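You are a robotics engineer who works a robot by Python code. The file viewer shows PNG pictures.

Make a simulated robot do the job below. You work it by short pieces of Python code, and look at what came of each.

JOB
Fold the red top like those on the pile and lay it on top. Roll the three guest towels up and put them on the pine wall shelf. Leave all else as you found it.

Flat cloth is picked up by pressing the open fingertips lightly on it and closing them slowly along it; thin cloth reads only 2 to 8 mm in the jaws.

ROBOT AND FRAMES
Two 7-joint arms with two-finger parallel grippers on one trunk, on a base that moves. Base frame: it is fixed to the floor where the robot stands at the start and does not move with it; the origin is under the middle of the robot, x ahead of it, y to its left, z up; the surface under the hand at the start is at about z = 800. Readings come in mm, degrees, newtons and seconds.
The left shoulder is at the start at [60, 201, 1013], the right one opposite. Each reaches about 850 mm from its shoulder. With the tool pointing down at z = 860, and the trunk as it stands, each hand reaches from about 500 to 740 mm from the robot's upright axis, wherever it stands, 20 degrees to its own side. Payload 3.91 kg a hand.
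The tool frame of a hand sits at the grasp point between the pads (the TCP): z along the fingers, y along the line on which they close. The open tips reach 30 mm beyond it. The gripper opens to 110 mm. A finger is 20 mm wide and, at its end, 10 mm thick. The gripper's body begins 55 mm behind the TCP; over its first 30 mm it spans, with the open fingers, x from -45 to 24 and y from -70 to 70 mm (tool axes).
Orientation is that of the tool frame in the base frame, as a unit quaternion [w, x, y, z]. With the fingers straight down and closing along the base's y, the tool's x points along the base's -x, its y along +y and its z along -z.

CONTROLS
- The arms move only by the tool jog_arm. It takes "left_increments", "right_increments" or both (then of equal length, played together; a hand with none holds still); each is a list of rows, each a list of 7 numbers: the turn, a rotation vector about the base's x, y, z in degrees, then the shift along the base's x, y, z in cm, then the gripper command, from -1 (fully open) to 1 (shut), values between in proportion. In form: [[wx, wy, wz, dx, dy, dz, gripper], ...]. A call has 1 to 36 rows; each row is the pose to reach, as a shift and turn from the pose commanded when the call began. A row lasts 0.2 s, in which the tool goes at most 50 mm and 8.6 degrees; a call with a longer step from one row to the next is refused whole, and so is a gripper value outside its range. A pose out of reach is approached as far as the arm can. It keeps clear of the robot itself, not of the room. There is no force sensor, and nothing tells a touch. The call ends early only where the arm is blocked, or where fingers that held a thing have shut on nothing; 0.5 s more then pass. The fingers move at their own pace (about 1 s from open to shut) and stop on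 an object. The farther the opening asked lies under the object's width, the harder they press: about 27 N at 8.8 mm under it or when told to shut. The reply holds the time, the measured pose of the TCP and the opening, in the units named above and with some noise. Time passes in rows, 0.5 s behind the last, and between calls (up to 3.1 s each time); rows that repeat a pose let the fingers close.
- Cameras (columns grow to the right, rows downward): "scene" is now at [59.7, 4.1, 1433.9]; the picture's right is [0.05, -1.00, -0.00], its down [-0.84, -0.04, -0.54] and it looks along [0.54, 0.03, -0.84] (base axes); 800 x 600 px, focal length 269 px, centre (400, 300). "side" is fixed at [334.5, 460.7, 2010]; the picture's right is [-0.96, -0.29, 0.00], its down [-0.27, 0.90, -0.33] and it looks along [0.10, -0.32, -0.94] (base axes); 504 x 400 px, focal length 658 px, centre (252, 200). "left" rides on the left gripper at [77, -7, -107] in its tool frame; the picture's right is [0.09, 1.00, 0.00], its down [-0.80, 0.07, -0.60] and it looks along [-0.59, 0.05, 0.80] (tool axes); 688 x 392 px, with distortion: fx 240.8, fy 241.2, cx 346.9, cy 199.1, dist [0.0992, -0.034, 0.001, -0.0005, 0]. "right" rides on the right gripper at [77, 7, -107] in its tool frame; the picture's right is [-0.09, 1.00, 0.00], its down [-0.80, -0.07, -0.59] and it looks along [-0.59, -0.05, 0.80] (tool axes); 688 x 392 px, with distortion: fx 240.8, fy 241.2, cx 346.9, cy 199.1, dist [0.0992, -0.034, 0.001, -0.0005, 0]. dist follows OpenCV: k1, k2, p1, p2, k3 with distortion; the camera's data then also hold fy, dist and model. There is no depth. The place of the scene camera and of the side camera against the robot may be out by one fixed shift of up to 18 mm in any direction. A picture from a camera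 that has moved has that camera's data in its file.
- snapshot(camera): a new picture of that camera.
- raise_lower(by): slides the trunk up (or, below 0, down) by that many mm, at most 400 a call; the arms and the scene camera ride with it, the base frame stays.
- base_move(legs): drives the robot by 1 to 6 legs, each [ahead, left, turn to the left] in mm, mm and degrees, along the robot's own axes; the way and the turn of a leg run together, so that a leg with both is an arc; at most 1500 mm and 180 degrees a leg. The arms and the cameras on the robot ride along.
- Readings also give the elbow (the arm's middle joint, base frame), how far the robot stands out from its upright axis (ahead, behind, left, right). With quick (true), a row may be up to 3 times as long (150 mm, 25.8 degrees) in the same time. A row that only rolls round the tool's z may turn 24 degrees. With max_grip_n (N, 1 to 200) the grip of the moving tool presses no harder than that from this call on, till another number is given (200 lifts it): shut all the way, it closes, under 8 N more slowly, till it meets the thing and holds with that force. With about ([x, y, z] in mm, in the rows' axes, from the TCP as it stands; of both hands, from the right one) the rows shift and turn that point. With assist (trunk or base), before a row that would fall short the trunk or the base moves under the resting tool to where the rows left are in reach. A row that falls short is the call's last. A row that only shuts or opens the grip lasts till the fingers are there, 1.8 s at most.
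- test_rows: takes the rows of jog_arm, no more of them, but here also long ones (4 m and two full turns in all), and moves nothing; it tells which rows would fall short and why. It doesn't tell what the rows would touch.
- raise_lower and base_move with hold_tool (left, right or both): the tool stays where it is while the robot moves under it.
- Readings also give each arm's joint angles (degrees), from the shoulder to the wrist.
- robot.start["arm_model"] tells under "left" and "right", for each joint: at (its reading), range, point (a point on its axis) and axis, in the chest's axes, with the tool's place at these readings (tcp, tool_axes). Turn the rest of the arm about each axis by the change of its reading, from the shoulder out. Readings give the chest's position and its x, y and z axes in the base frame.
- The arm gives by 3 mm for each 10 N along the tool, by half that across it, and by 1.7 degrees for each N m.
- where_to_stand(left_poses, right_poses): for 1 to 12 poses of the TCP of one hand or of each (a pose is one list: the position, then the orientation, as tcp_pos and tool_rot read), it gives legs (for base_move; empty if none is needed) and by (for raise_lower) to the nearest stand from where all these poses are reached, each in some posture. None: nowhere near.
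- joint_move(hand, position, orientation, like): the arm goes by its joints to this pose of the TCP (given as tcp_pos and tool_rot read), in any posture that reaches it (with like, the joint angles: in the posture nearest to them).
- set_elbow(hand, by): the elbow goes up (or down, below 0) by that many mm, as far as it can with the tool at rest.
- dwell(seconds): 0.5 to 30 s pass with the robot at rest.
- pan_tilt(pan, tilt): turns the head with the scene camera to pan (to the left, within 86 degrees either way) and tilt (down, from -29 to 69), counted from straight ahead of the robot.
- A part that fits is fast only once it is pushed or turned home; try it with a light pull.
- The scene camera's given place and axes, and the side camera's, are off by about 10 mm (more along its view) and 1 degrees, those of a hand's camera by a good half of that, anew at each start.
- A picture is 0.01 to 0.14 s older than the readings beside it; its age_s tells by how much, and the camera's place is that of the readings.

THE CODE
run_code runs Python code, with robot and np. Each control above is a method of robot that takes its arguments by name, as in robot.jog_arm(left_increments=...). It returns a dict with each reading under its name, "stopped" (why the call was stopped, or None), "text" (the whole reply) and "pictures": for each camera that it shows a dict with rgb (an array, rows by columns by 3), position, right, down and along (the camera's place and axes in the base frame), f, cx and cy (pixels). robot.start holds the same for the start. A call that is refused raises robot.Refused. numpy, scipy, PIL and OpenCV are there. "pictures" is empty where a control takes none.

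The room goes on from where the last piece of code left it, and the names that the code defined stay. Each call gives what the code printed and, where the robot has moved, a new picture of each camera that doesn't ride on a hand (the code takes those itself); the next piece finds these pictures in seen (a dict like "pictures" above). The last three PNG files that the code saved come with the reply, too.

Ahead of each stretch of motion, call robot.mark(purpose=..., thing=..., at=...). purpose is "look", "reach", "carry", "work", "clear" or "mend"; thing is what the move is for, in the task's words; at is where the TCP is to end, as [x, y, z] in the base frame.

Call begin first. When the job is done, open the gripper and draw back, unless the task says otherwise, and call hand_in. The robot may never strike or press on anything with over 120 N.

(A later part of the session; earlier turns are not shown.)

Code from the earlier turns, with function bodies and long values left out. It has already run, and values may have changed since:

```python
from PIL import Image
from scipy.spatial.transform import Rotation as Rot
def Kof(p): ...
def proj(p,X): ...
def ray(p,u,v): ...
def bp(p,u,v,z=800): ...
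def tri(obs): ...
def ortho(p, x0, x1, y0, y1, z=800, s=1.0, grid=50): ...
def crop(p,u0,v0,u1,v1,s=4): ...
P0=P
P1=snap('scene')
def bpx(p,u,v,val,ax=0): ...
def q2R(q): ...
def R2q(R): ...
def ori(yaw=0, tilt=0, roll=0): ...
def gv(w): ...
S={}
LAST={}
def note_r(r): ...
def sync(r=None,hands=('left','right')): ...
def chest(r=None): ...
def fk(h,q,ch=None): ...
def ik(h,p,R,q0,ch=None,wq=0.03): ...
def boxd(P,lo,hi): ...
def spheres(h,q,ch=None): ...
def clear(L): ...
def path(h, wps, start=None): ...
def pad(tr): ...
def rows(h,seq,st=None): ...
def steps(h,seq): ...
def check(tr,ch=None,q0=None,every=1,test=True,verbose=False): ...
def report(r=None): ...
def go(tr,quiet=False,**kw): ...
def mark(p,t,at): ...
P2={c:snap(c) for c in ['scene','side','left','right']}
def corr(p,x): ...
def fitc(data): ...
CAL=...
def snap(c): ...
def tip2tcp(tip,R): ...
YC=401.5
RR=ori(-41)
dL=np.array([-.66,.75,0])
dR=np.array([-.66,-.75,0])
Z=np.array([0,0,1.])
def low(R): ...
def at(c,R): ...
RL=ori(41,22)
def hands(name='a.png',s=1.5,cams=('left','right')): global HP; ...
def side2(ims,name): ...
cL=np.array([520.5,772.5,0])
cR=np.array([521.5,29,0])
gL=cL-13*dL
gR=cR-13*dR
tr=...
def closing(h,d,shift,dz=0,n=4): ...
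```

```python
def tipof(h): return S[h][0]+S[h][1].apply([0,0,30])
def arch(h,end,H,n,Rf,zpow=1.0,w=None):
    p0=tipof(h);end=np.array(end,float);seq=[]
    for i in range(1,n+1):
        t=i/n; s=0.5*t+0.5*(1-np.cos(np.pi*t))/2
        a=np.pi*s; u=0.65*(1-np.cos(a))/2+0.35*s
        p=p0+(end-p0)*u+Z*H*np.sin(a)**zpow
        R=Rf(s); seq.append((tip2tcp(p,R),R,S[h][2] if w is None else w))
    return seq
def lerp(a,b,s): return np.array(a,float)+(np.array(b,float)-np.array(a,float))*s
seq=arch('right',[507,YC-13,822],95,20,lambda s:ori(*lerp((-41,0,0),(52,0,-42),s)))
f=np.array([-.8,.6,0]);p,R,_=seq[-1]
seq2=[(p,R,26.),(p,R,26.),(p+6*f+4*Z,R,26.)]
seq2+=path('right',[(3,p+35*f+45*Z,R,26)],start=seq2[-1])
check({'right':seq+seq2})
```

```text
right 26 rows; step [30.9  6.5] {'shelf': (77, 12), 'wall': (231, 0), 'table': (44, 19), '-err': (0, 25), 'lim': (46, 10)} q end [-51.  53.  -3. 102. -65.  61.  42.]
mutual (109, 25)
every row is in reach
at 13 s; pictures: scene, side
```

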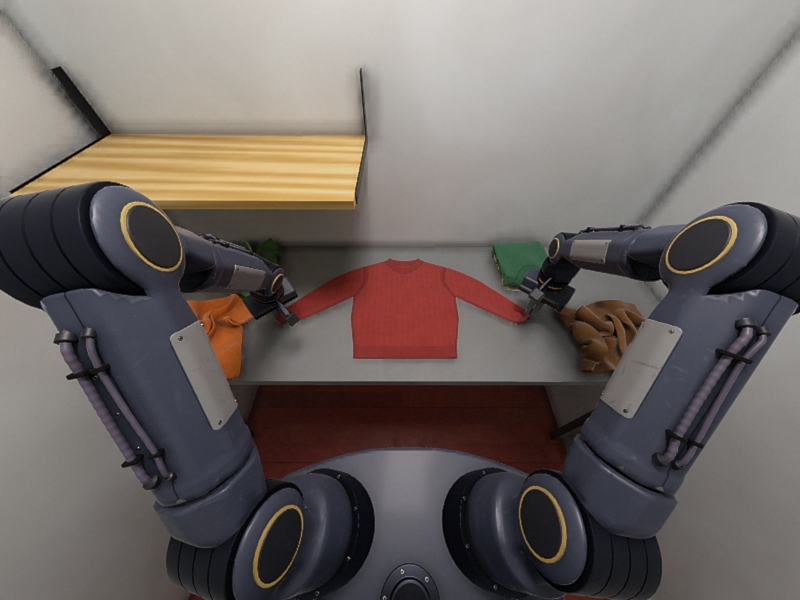

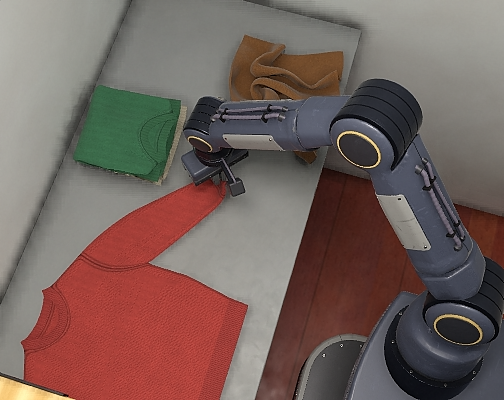

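```python
mark('work','red top: fold right sleeve in',seq[-1][0])
go({'right':seq})
def views(x0=340,x1=860,y0=100,y1=700,s=1.4,z=803,name='b.png'):
    global V
    V={c:snap(c) for c in ('scene','side')}
    side2([ortho(V[c],x0,x1,y0,y1,z=z,s=s) for c in V],name)
views();hands(cams=('right',))
```

```text
left [538.0, 745.8, 852.0] off [-0.7 -0.2  0.2] rot 0.2 w 4.2 q [ -9.  35. -27. 104. -38.  24.  60.] elb [279.0, 668.0, 1283.0]
right [491.2, 400.4, 845.3] off [ 0.  -0.5  1. ] rot 0.3 w 3.4 q [-47.  58.  -6. 102. -70.  55.  46.] elb [285.0, 332.0, 1254.0]
t 18.3 stopped None chest [31.2, 399.5, 1012.4]
at 18 s; pictures: scene, side, b.png, a.png
```

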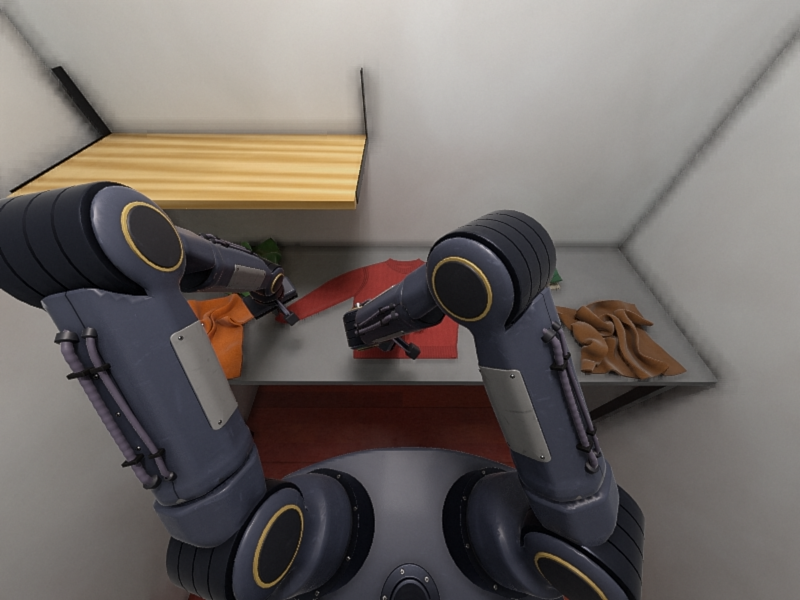

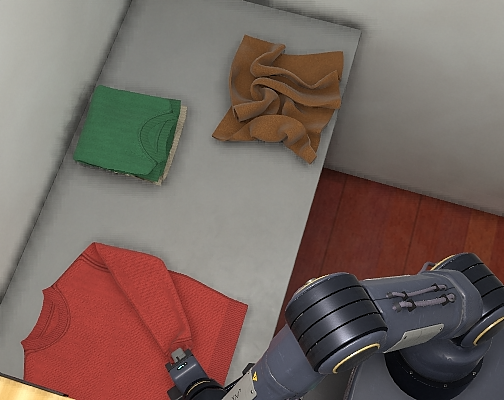

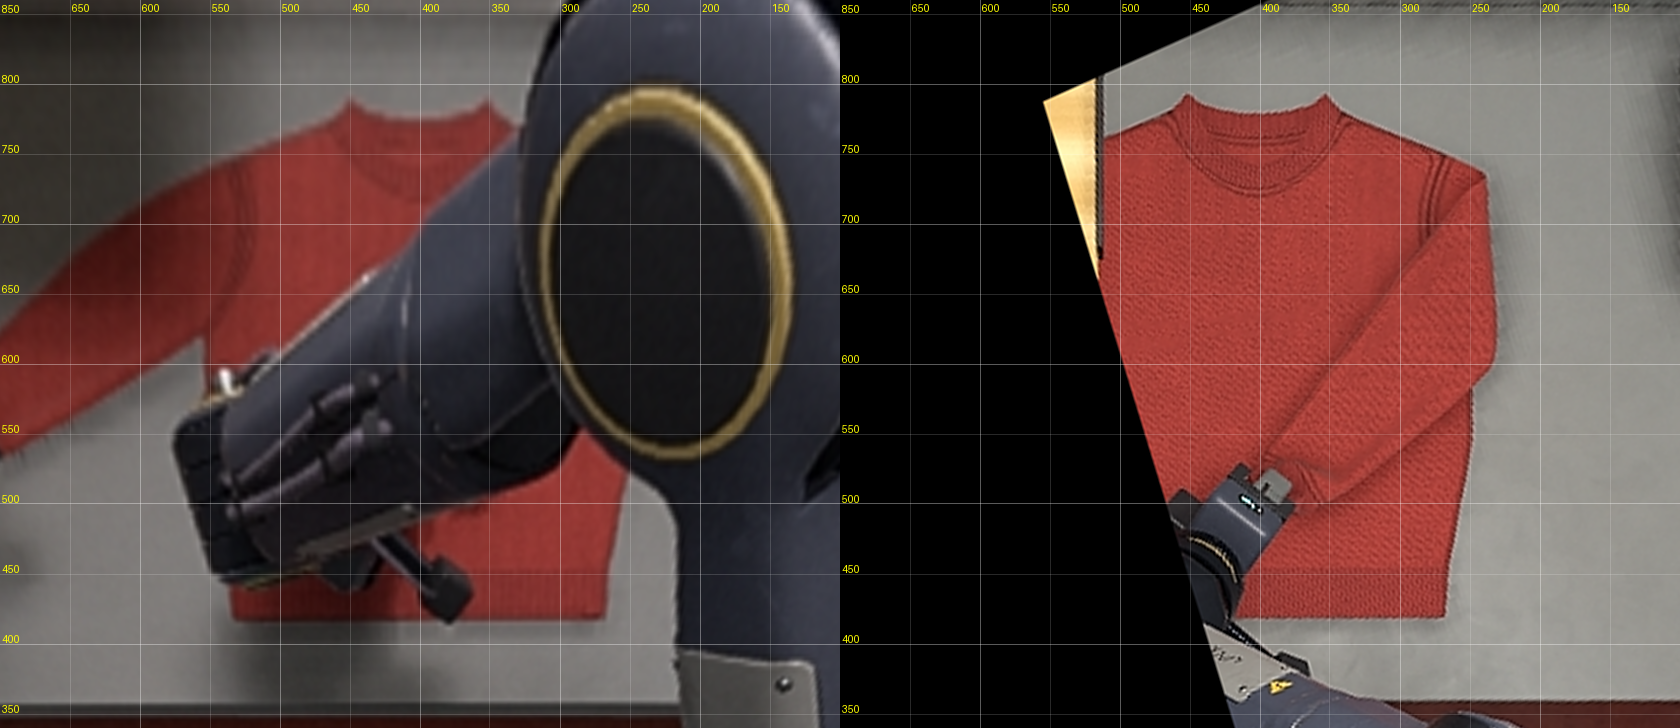

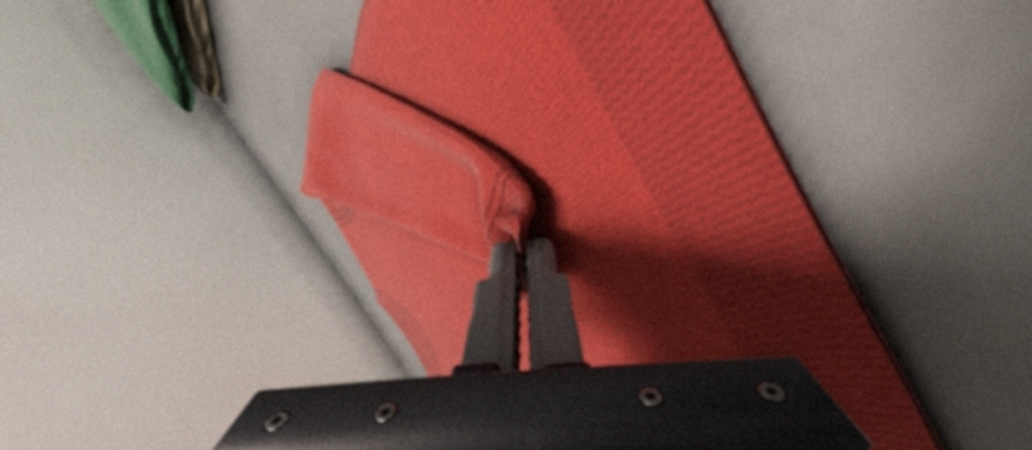

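```python
sR=seq2+path('right',[(5,[500,290,930],ori(25,5,-20),36),(5,[490,150,930],ori(0,10,0),36)],start=seq2[-1])
sl=arch('left',[505,YC+11,825],92,20,lambda s:ori(*lerp((41,22,0),(-52,0,42),s)))
sL=[S['left']]*8+sl
check({'right':sR,'left':sL})
```

```text
right 28 rows; step [30.7  6.6] {'shelf': (113, 8), 'wall': (299, 10), 'table': (44, 0), '-err': (0, 27), 'lim': (45, 27)} q end [ -3.  20.  -5. 107. -26.  45.  14.]
left 28 rows; step [30.9  6.3] {'shelf': (27, 13), 'wall': (257, 7), 'table': (47, 27), '-err': (0, 27), 'lim': (49, 7)} q end [-50.  58.  -9. 102. -68.  53.  44.]
mutual (76, 26)
every row is in reach
at 18 s; pictures: scene, side
```

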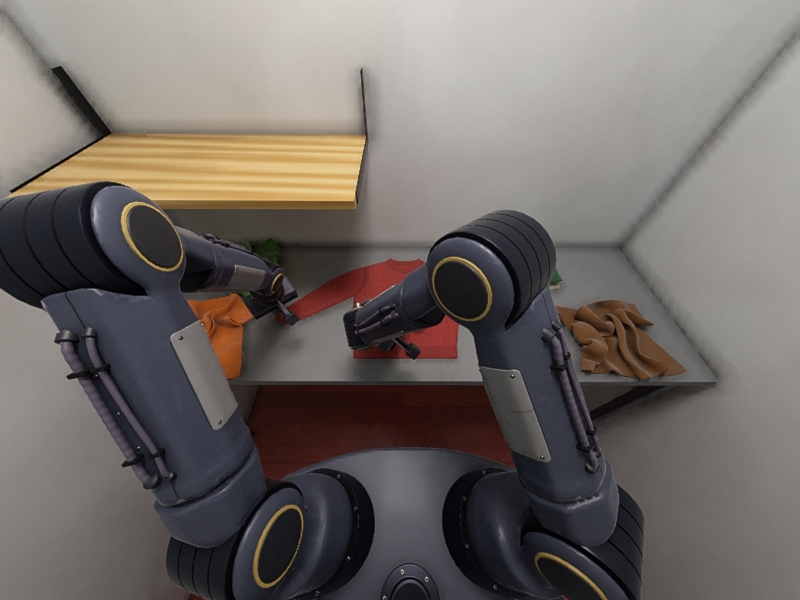

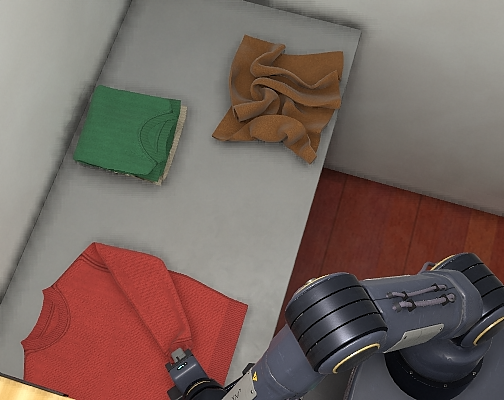

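```python
mark('clear','red top: right cuff',sR[-1][0])
go({'right':sR})
views()
```

```text
left [537.6, 745.1, 852.2] off [-1.1 -0.9  0.4] rot 0.2 w 4.2 q [ -9.  35. -27. 104. -38.  24.  60.] elb [279.0, 668.0, 1283.0]
right [489.3, 150.0, 930.8] off [-0.7  0.   0.8] rot 0.2 w 36.5 q [ -4.  19.  -6. 108. -26.  45.  15.] elb [203.0, 96.0, 1315.0]
t 23.1 stopped None chest [31.1, 398.6, 1012.4]
at 23 s; pictures: scene, side, b.png
```

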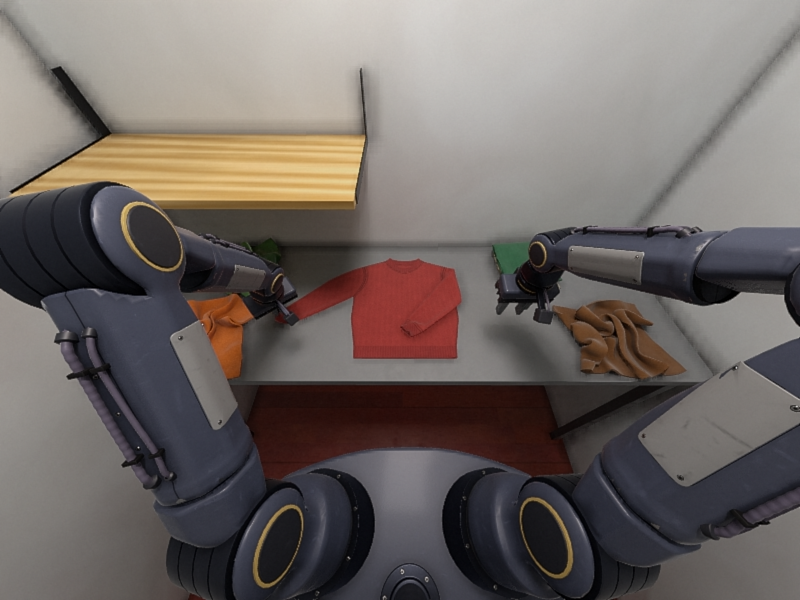

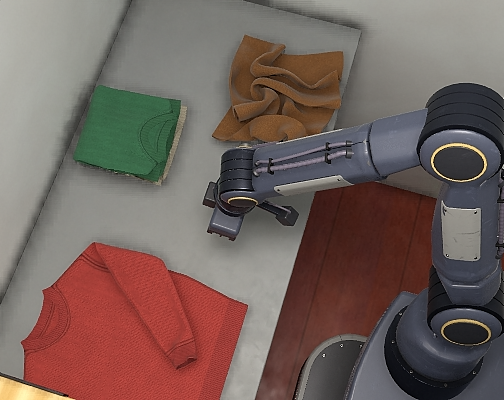

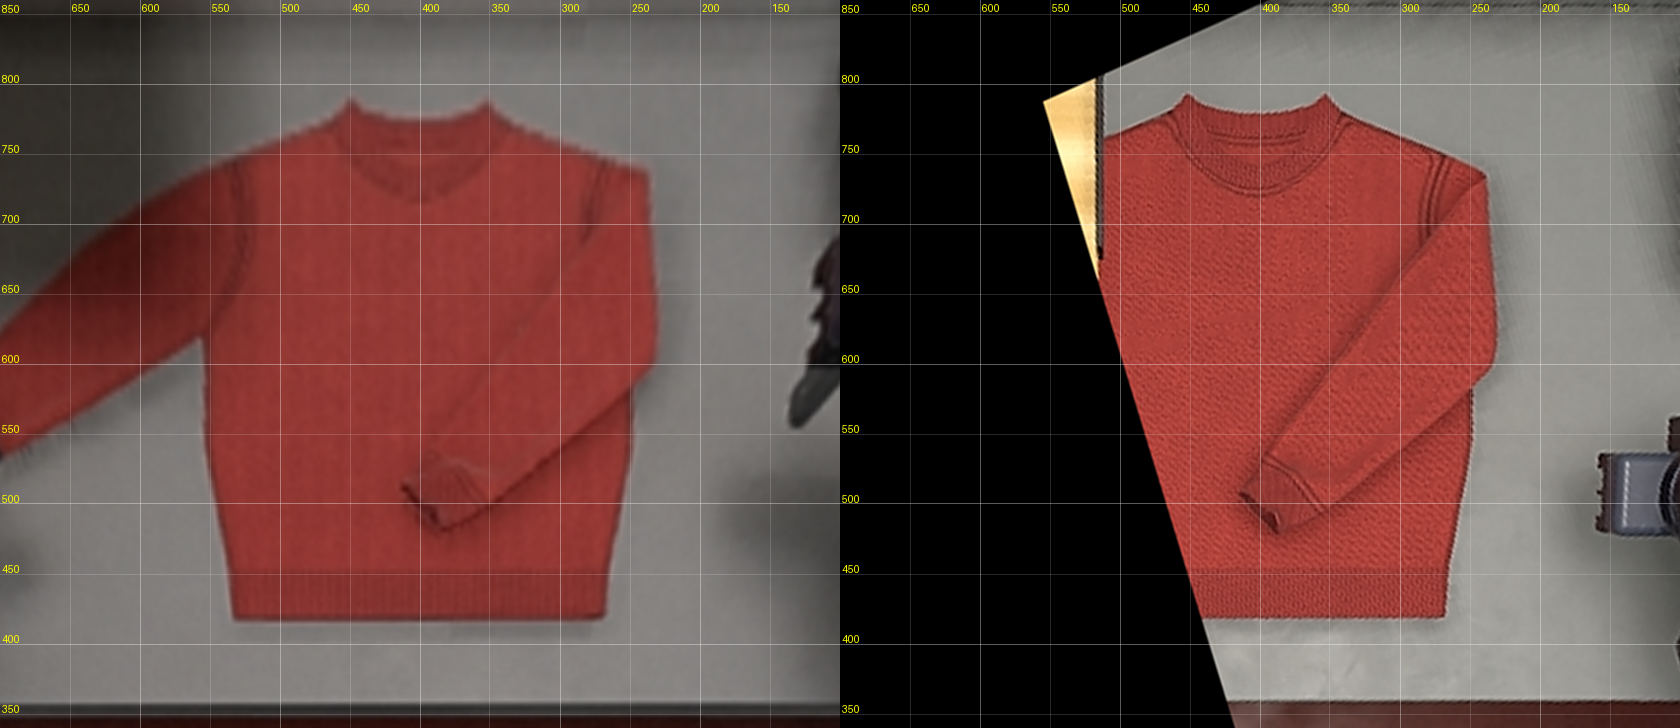

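```python
mark('work','red top: fold left sleeve in',sl[-1][0])
go({'left':sl})
f=np.array([-.8,-.6,0]);p,R,_=S['left']
s2=[(p,R,26.),(p,R,26.),(p+6*f+4*Z,R,26.)]
s2+=path('left',[(3,p+35*f+45*Z,R,26),(5,[445,490,905],ori(-25,5,20),36),(4,[440,550,890],ori(0,0,0),36)],start=s2[-1])
mark('clear','red top: left cuff',s2[-1][0])
go({'left':s2})
views();hands()
```

```text
left [487.9, 398.8, 848.3] off [-1.3 -1.3  1. ] rot 0.3 w 3.8 q [-49.  57.  -8. 103. -69.  54.  45.] elb [276.0, 462.0, 1258.0]
right [489.2, 149.0, 930.6] off [-0.8 -1.   0.6] rot 0.1 w 36.5 q [ -4.  20.  -6. 108. -26.  45.  15.] elb [204.0, 96.0, 1315.0]
t 27.9 stopped None chest [30.9, 397.6, 1013.2]
left [439.2, 549.8, 891.1] off [-0.8 -0.2  1.1] rot 0.2 w 35.7 q [-16.  28.  -4. 112. -25.  47.  30.] elb [239.0, 664.0, 1309.0]
right [489.2, 149.6, 930.8] off [-0.8 -0.4  0.8] rot 0.2 w 36.5 q [ -4.  20.  -6. 108. -26.  45.  15.] elb [204.0, 96.0, 1315.0]
t 31.9 stopped None chest [30.9, 398.2, 1013.2]
at 32 s; pictures: scene, side, b.png, a.png
```

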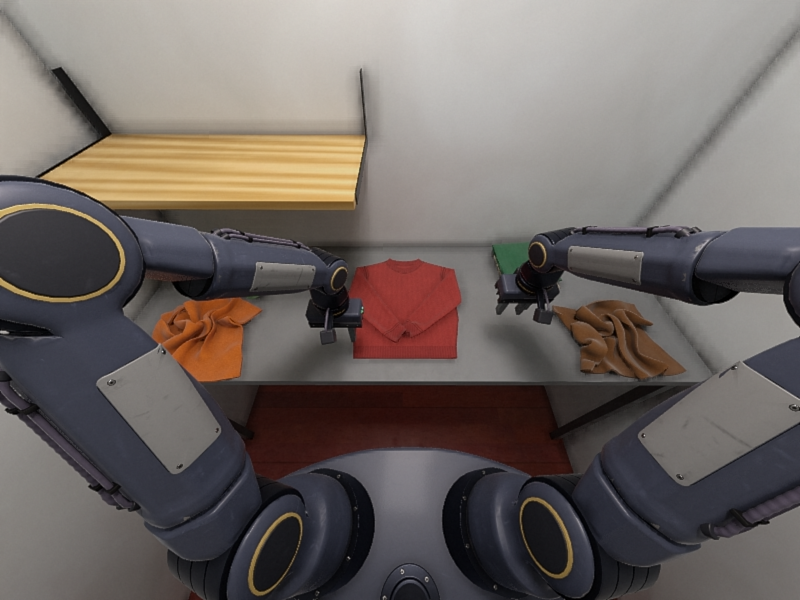

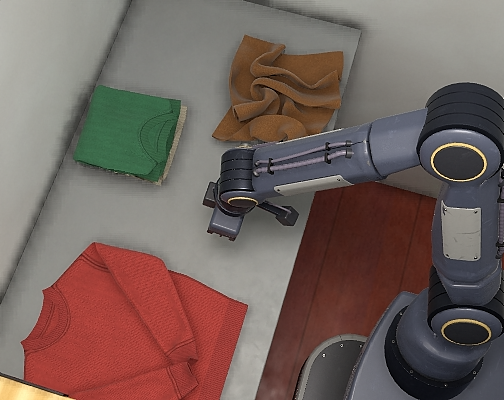

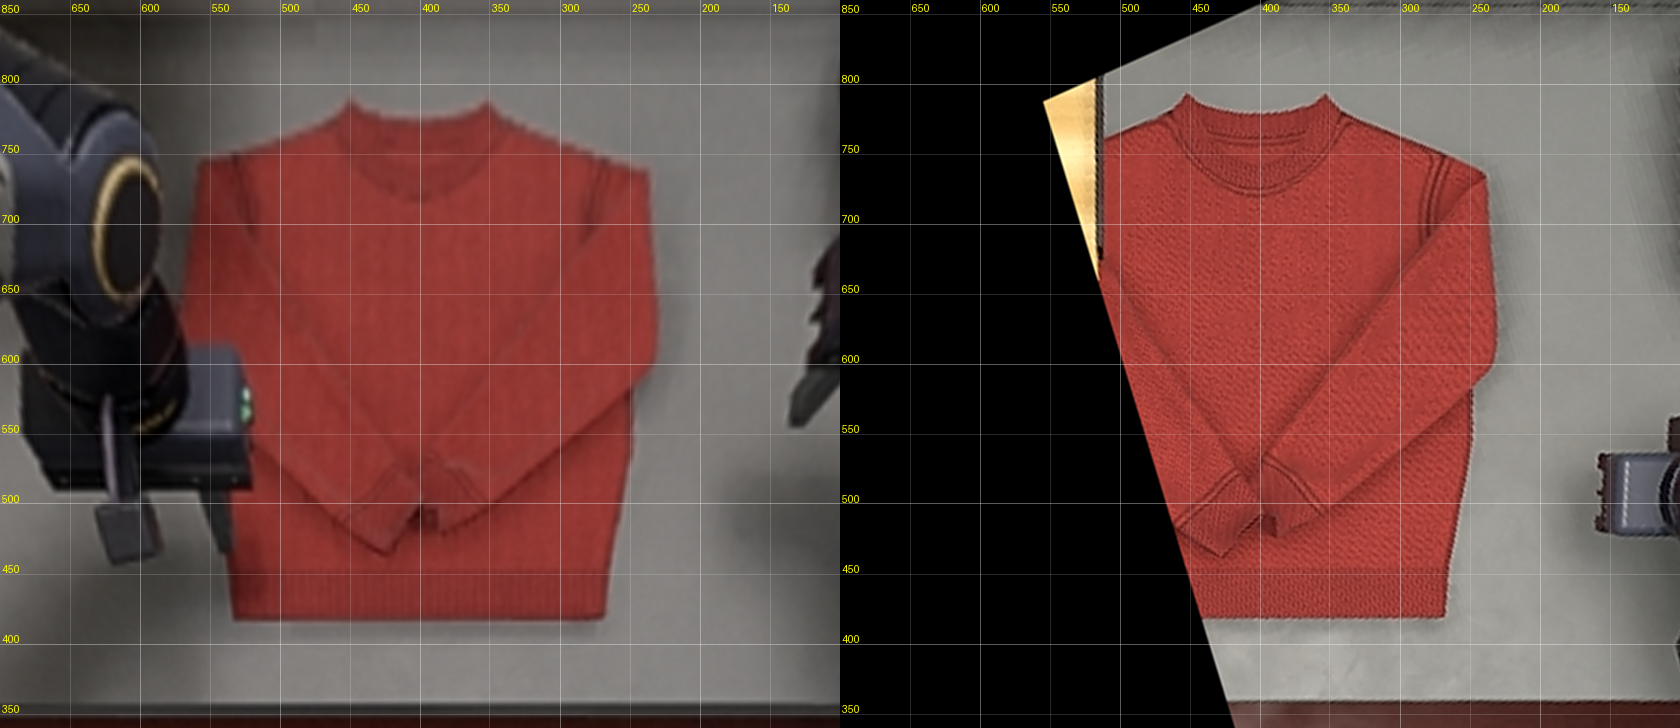

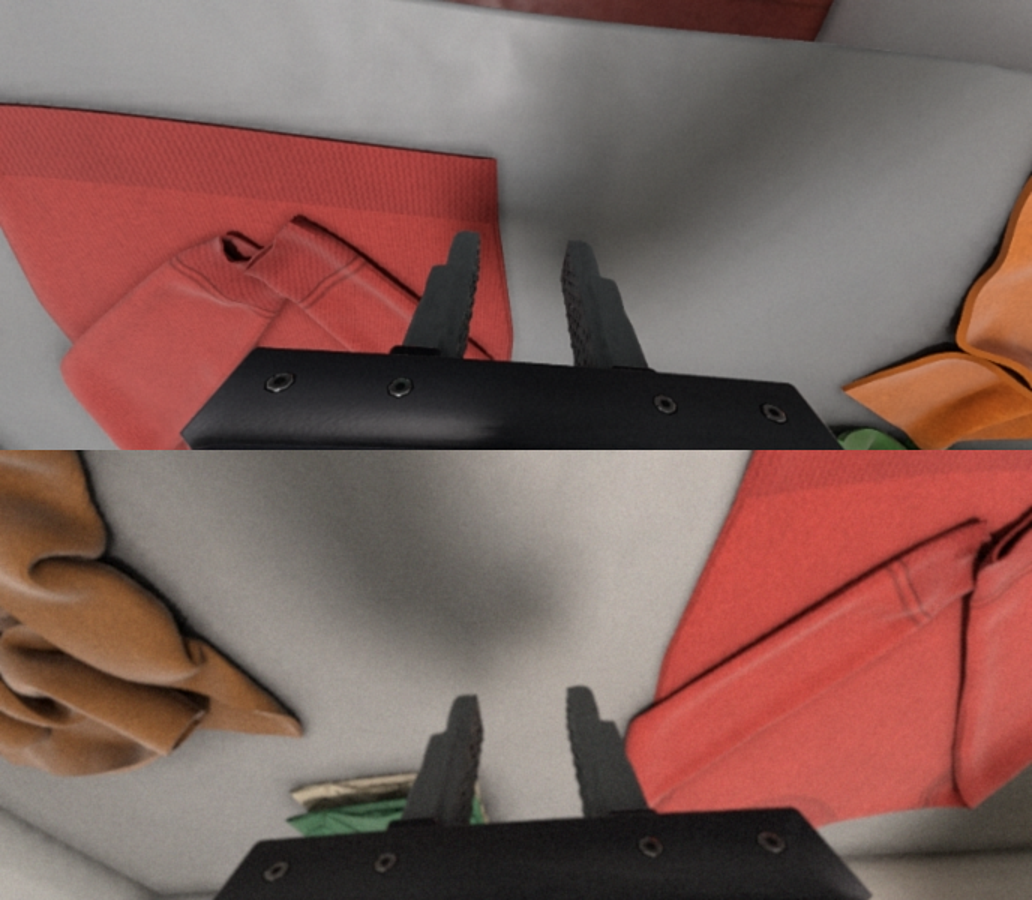

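```python
S2=corr(P2['scene'],CAL['scene']);S0=corr(P0['scene'],CAL['scene']);S1=corr(P1,CAL['scene']);SD=corr(P0['side'],CAL['side'])
# pile top corners
print(tri([(SD,55+882/7,65+246/7),(S1,530+812/8,365+780/8)]))
print(tri([(SD,55+720/7,65+816/7),(S1,530+150/8,365+458/8),(P0['left'],170+1110/10,190+250/10)]))
print(tri([(SD,55+128/7,65+655/7),(S1,530+275/8,365+130/8)]))
print(tri([(SD,55+305/7,65+138/7),(S1,530+818/8,365+352/8)]))
side2([ortho(SD,600,900,-130,150,z=828,s=2.5,grid=20),ortho(S0,600,900,-130,150,z=828,s=2.5,grid=20)],'a.png')
# left side fold
RH=ori(0,0);RS=ori(8,35)
hem0=np.array([436,524,0.]);sh0=np.array([712,546,0.])
tr={'left':path('left',[(16,at(hem0+830*Z,RH),RH,32),(4,at(hem0+799*Z,RH),RH,32)]),
    'right':path('right',[(9,[630,380,890],ori(5,30),36),(7,at(sh0+835*Z,RS),RS,38),(4,at(sh0+799*Z,RS),RS,38)])}
check(tr)
```

```text
(array([666.5, -80.8, 826.9]), [0.8, 0.8])
(array([653.2,  94.3, 822.5]), [0.5, 2.2, 2.2])
(array([824.2, 101.3, 829.1]), [2.0, 2.0])
(array([835.1, -63.1, 833.7]), [0.3, 0.3])
left 20 rows; step [9.2 0. ] {'shelf': (79, 0), 'wall': (360, 0), 'table': (82, 19), '-err': (0, 19), 'lim': (38, 19)} q end [-17.  38.  -6. 114. -28.  36.  36.]
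right 20 rows; step [34.1  2.3] {'shelf': (22, 13), 'wall': (138, 15), 'table': (51, 19), '-err': (0, 19), 'lim': (38, 19)} q end [-35.  80. -10.  47. -36.  36.  48.]
mutual (-8, 15)
every row is in reach
at 32 s; pictures: scene, side, a.png
```

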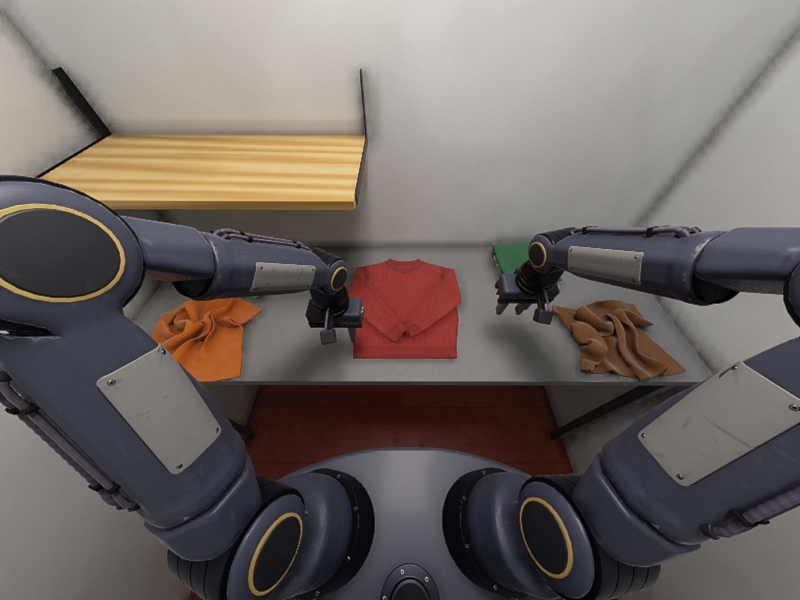

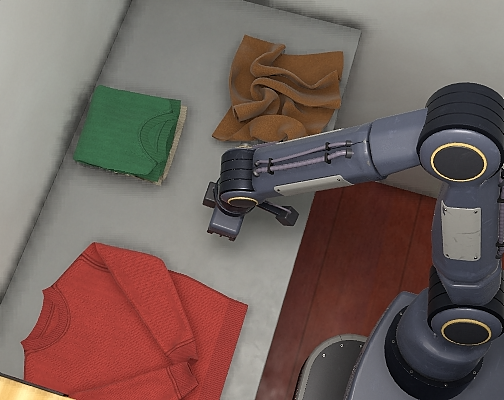

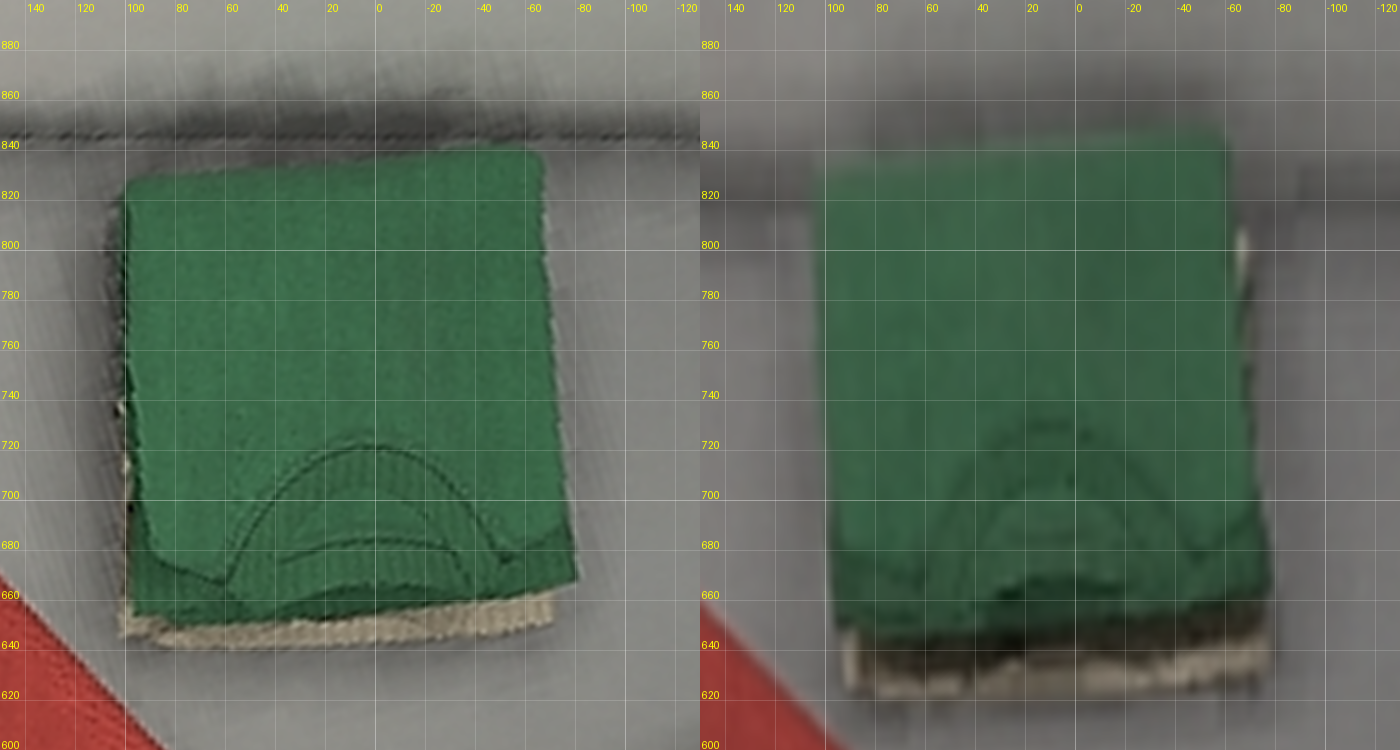

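```python
Y=np.array([0,1.,0]);X=np.array([1.,0,0])
def closing(h,d,shift,dz=0,n=4,start=None):
    p,R,w=start or S[h];seq=[]
    for i in range(1,n+1):
        wi=w+(13-w)*i/n
        seq.append((p+d*shift*min(1,(w-wi)/(w-4)+0.08)+dz*Z*min(1,i/2),R,wi))
    seq+= [(p+d*shift+dz*Z,R,0.)]*3
    return seq
def flipseq(st,yf,side,tilt,yaw,zend,rollend,n=14,extra=3):
    # turn the pinched edge about the fold line y=yf; side=+1: flap on the left
    p,R,w=st;c=p+low(R);r=abs(c[1]-yf);seq=[]
    for i in range(1,n+1):
        t=i/n;s=0.6*t+0.4*(1-np.cos(np.pi*t))/2;a=np.pi*s
        Rr=Rot.from_euler('x',side*rollend*s,degrees=True)
        cc=np.array([c[0],yf+side*((r-extra*s)*np.cos(a)),802+(zend-802)*s+0.8*r*np.sin(a)])
        seq.append((cc-Rr.apply(low(R)),Rr*R,w))
    return seq
def plan_side(side,hem,sh,th,ts,ys,yh=0,roll=50):
    hh,hs=('left','right') if side>0 else ('right','left')
    RH=ori(yh,th);RS=ori(ys,ts)
    a=(at(hem+799*Z,RH),RH,30.);b=(at(sh+799*Z,RS),RS,38.)
    ca=closing(hh,-side*Y,13,1,start=a);cb=closing(hs,-side*Y,17,1,start=b)
    yf=YC+side*84
    return hh,hs,a,b,ca,cb,flipseq(ca[-1],yf,side,th,yh,816,roll),flipseq(cb[-1],yf,side,ts,ys,820,roll)
hem0=np.array([445,528,0.]);sh0=np.array([685,552,0.])
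for th,ts,ys,yh in [(30,32,5,0),(38,32,10,-5),(35,30,15,0)]:
    hh,hs,a,b,ca,cb,fa,fb=plan_side(1,hem0,sh0,th,ts,ys,yh)
    tr={'left':path('left',[(10,a[0]+35*Z,a[1],30),(6,None,None,None),(4,a[0],a[1],30)])+ca+fa,
        'right':path('right',[(9,[620,380,885],ori(5,28),38),(7,b[0]+35*Z,b[1],38),(4,b[0],b[1],38)])+cb+fb}
    check(tr,every=2)
```

```text
left 41 rows; step [12.4  4.4] {'shelf': (90, 0), 'wall': (365, 0), 'table': (14, 40), '-err': (0, 40), 'lim': (18, 18)} q end [-81.  77. -42. 106. -32.  45.  64.]
right 41 rows; step [34.2  4.4] {'shelf': (23, 12), 'wall': (163, 40), 'table': (13, 40), '-err': (0, 40), 'lim': (40, 20)} q end [ 18.  69.  39.  83. -37.   3.  28.]
mutual (32, 20)
left 41 rows; step [12.4  4.4] {'shelf': (94, 0), 'wall': (367, 0), 'table': (13, 40), '-err': (0, 40), 'lim': (13, 18)} q end [-47.  63.   1. 113. -82.  73.  95.]
right 41 rows; step [34.   4.4] {'shelf': (24, 12), 'wall': (158, 16), 'table': (10, 40), '-err': (0, 40), 'lim': (41, 18)} q end [ 22.  72.  44.  82. -38.   4.  20.]
mutual (79, 10)
left 41 rows; step [12.4  4.4] {'shelf': (93, 0), 'wall': (366, 0), 'table': (11, 40), '-err': (0, 40), 'lim': (15, 10)} q end [-87.  81. -46. 109. -30.  39.  65.]
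right 41 rows; step [34.   4.4] {'shelf': (20, 14), 'wall': (150, 40), 'table': (9, 40), '-err': (0, 40), 'lim': (41, 20)} q end [ 25.  76.  49.  80. -33.   9.   5.]
mutual (40, 20)
at 32 s; pictures: none, as the robot has not moved
```

```python
th,ts,ys,yh=33,33,6,-5
hh,hs,a,b,ca,cb,fa,fb=plan_side(1,hem0,sh0,th,ts,ys,yh,45)
tr={'left':path('left',[(10,a[0]+30*Z,a[1],30)]),
    'right':path('right',[(9,[620,380,880],ori(5,29),38),(7,b[0]+30*Z,b[1],38)])}
check(tr)
mark('reach','red top: left side',tr['right'][-1][0])
go(tr);hands()
side2([ortho(HP['left'],400,600,440,640,z=802,s=3,grid=20),ortho(HP['right'],580,800,400,640,z=805,s=3,grid=20)],'b.png')
```

```text
left 16 rows; step [3.8 3.3] {'shelf': (91, 0), 'wall': (365, 0), 'table': (94, 15), '-err': (0, 15), 'lim': (16, 15)} q end [-64.  47. -58. 136. -42. -17.  58.]
right 16 rows; step [32.3  2.2] {'shelf': (34, 13), 'wall': (164, 15), 'table': (85, 15), '-err': (0, 15), 'lim': (43, 15)} q end [-39.  75. -10.  52. -35.  40.  51.]
mutual (57, 15)
every row is in reach
left [434.1, 528.5, 859.5] off [-1.3 -0.3  1. ] rot 0.2 w 30.0 q [-70.  53. -66. 137. -55. -23.  74.] elb [182.0, 432.0, 1291.0]
right [674.0, 550.8, 858.7] off [-1.4 -0.2  0.2] rot 0.3 w 36.5 q [-39.  75.  -9.  53. -36.  40.  52.] elb [344.0, 359.0, 1167.0]
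t 36.3 stopped None chest [31.1, 399.0, 1013.2]
at 36 s; pictures: scene, side, a.png, b.png
```

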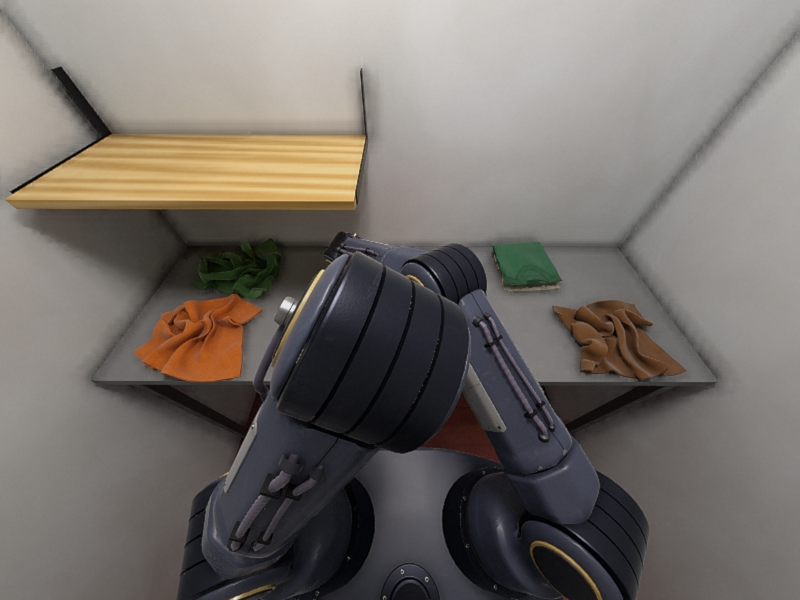

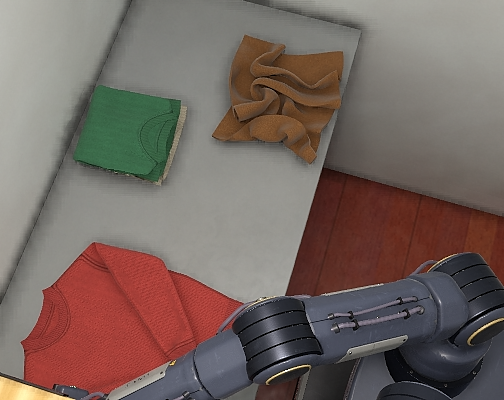

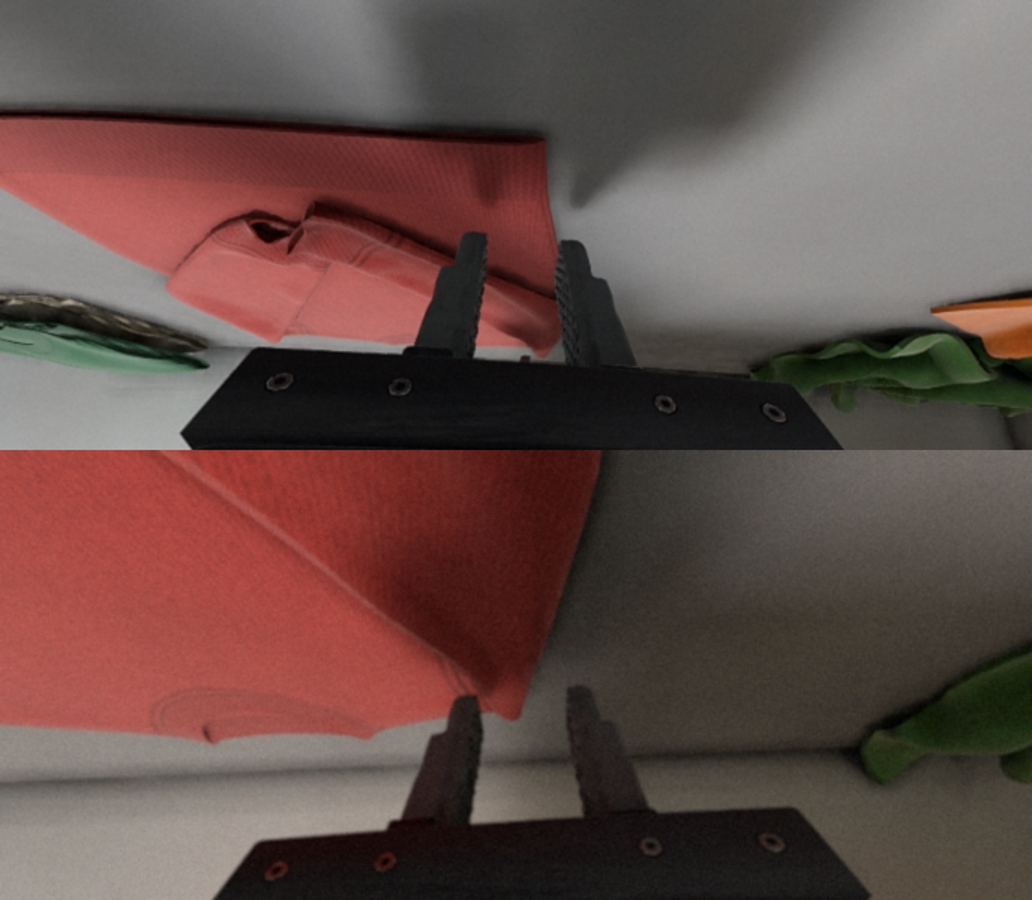

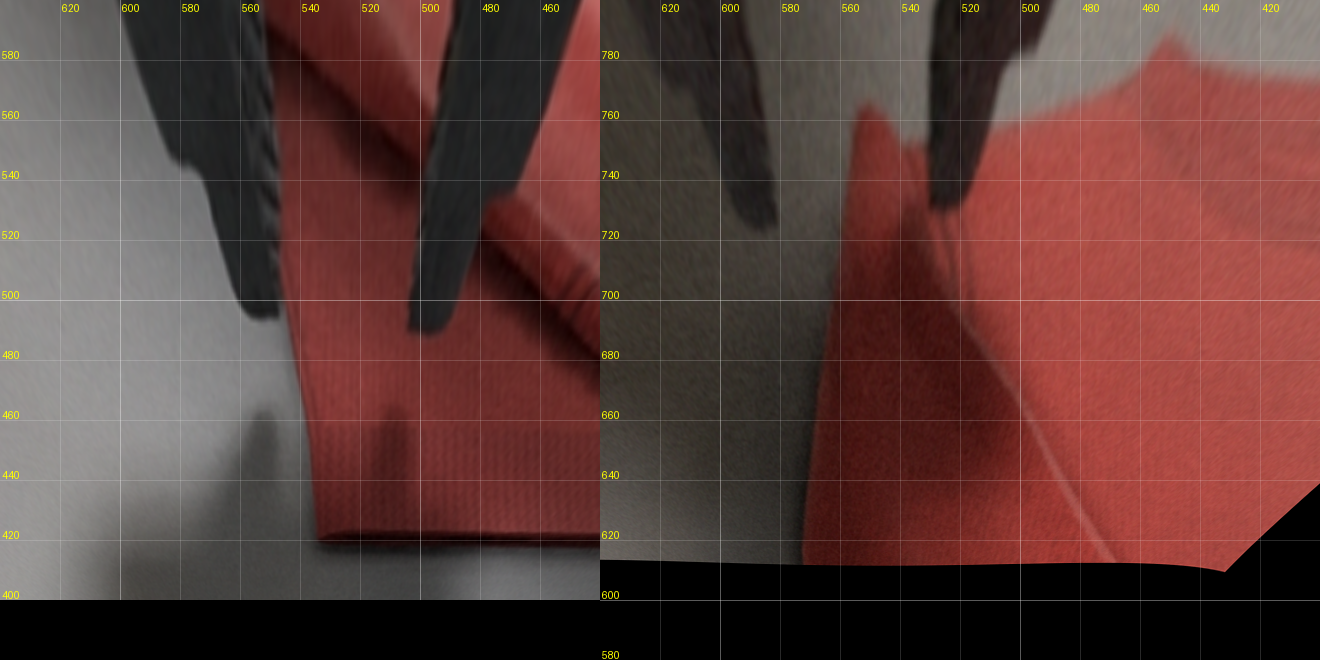

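```python
hem0=np.array([445,528,0.]);sh0=np.array([685,551,0.])
hh,hs,a,b,ca,cb,fa,fb=plan_side(1,hem0,sh0,th,ts,ys,yh,45)
tr={'left':path('left',[(2,a[0]+7*Z,a[1],30),(2,a[0],a[1],30)])+ca+fa,
    'right':path('right',[(2,b[0]+10*Z,b[1],38),(2,b[0],b[1],38)])+cb+fb}
check(tr,every=4,verbose=True)
```

```text
0 left [-68.  58. -65. 136. -51. -27.  73.] 0.0
0 right [-38.  76. -10.  52. -37.  39.  52.] 0.0
4 left [-67.  63. -63. 136. -47. -31.  72.] 0.0
4 right [-38.  77. -10.  53. -37.  36.  53.] 0.0
8 left [-68.  63. -62. 135. -46. -29.  73.] 0.0
8 right [-37.  76. -11.  56. -37.  35.  53.] 0.0
12 left [-72.  61. -62. 134. -49. -20.  75.] 0.0
12 right [-35.  72.  -9.  60. -37.  31.  53.] 0.0
16 left [-78.  57. -53. 128. -46.   6.  73.] 0.0
16 right [-25.  62.  -2.  72. -35.  18.  49.] 0.0
20 left [-80.  64. -44. 118. -41.  27.  69.] 0.0
20 right [ -4.  59.  16.  82. -36.   6.  42.] 0.0
24 left [-80.  72. -41. 111. -40.  37.  68.] 0.0
24 right [ 12.  66.  31.  83. -41.   1.  36.] 0.0
left 25 rows; step [14.   3.9] {'shelf': (208, 16), 'wall': (405, 24), 'table': (24, 24), '-err': (0, 24), 'lim': (16, 0)} q end [-80.  72. -41. 111. -40.  37.  68.]
right 25 rows; step [14.9  3.9] {'shelf': (43, 0), 'wall': (164, 24), 'table': (21, 24), '-err': (0, 24), 'lim': (41, 4)} q end [ 12.  66.  31.  83. -41.   1.  36.]
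mutual (16, 4)
every row is in reach
at 36 s; pictures: scene, side
```

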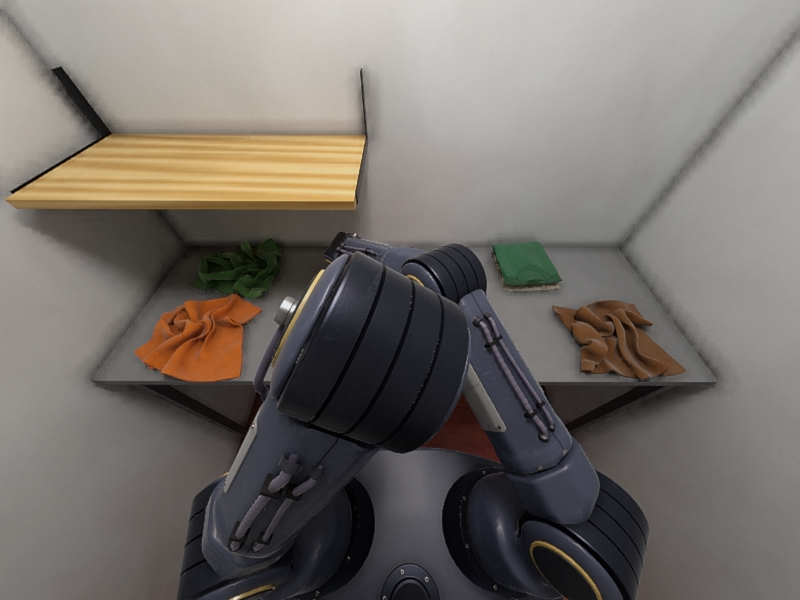

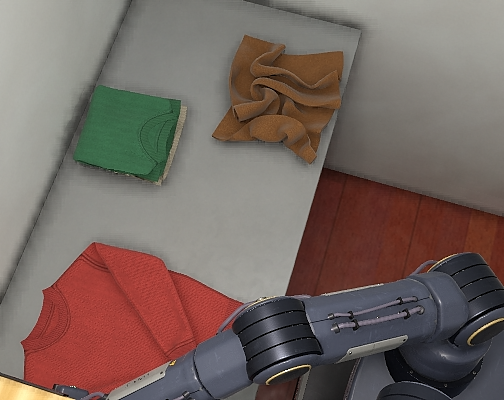

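```python
mark('work','red top: pinch left side',b[0])
go({h:tr[h][:11] for h in tr})
if min(LAST['left_width'],LAST['right_width'])>1.5:
    mark('work','red top: fold left side in',fb[-1][0])
    go({'left':fa,'right':fb})
hands();views()
```

```text
left [433.9, 515.8, 832.5] off [-1.5 -0.   3. ] rot 0.3 w 4.6 q [-69.  62. -63. 136. -47. -29.  73.] elb [195.0, 393.0, 1257.0]
right [674.9, 534.3, 833.7] off [-0.5  1.3  4.2] rot 0.3 w 4.6 q [-37.  75. -11.  57. -37.  35.  53.] elb [349.0, 356.0, 1162.0]
t 38.6 stopped None chest [30.3, 399.0, 1012.6]
left [434.0, 437.5, 838.2] off [-1.4 -1.2  0.7] rot 0.3 w 2.3 q [-78.  69. -37. 112. -46.  40.  73.] elb [156.0, 352.0, 1232.0]
right [674.3, 417.7, 840.6] off [-1.1 -0.7  0.4] rot 0.2 w 4.2 q [ 12.  65.  31.  84. -36.   1.  31.] elb [391.0, 91.0, 1126.0]
t 42.3 stopped None chest [31.2, 397.7, 1012.8]
at 42 s; pictures: scene, side, a.png, b.png
```

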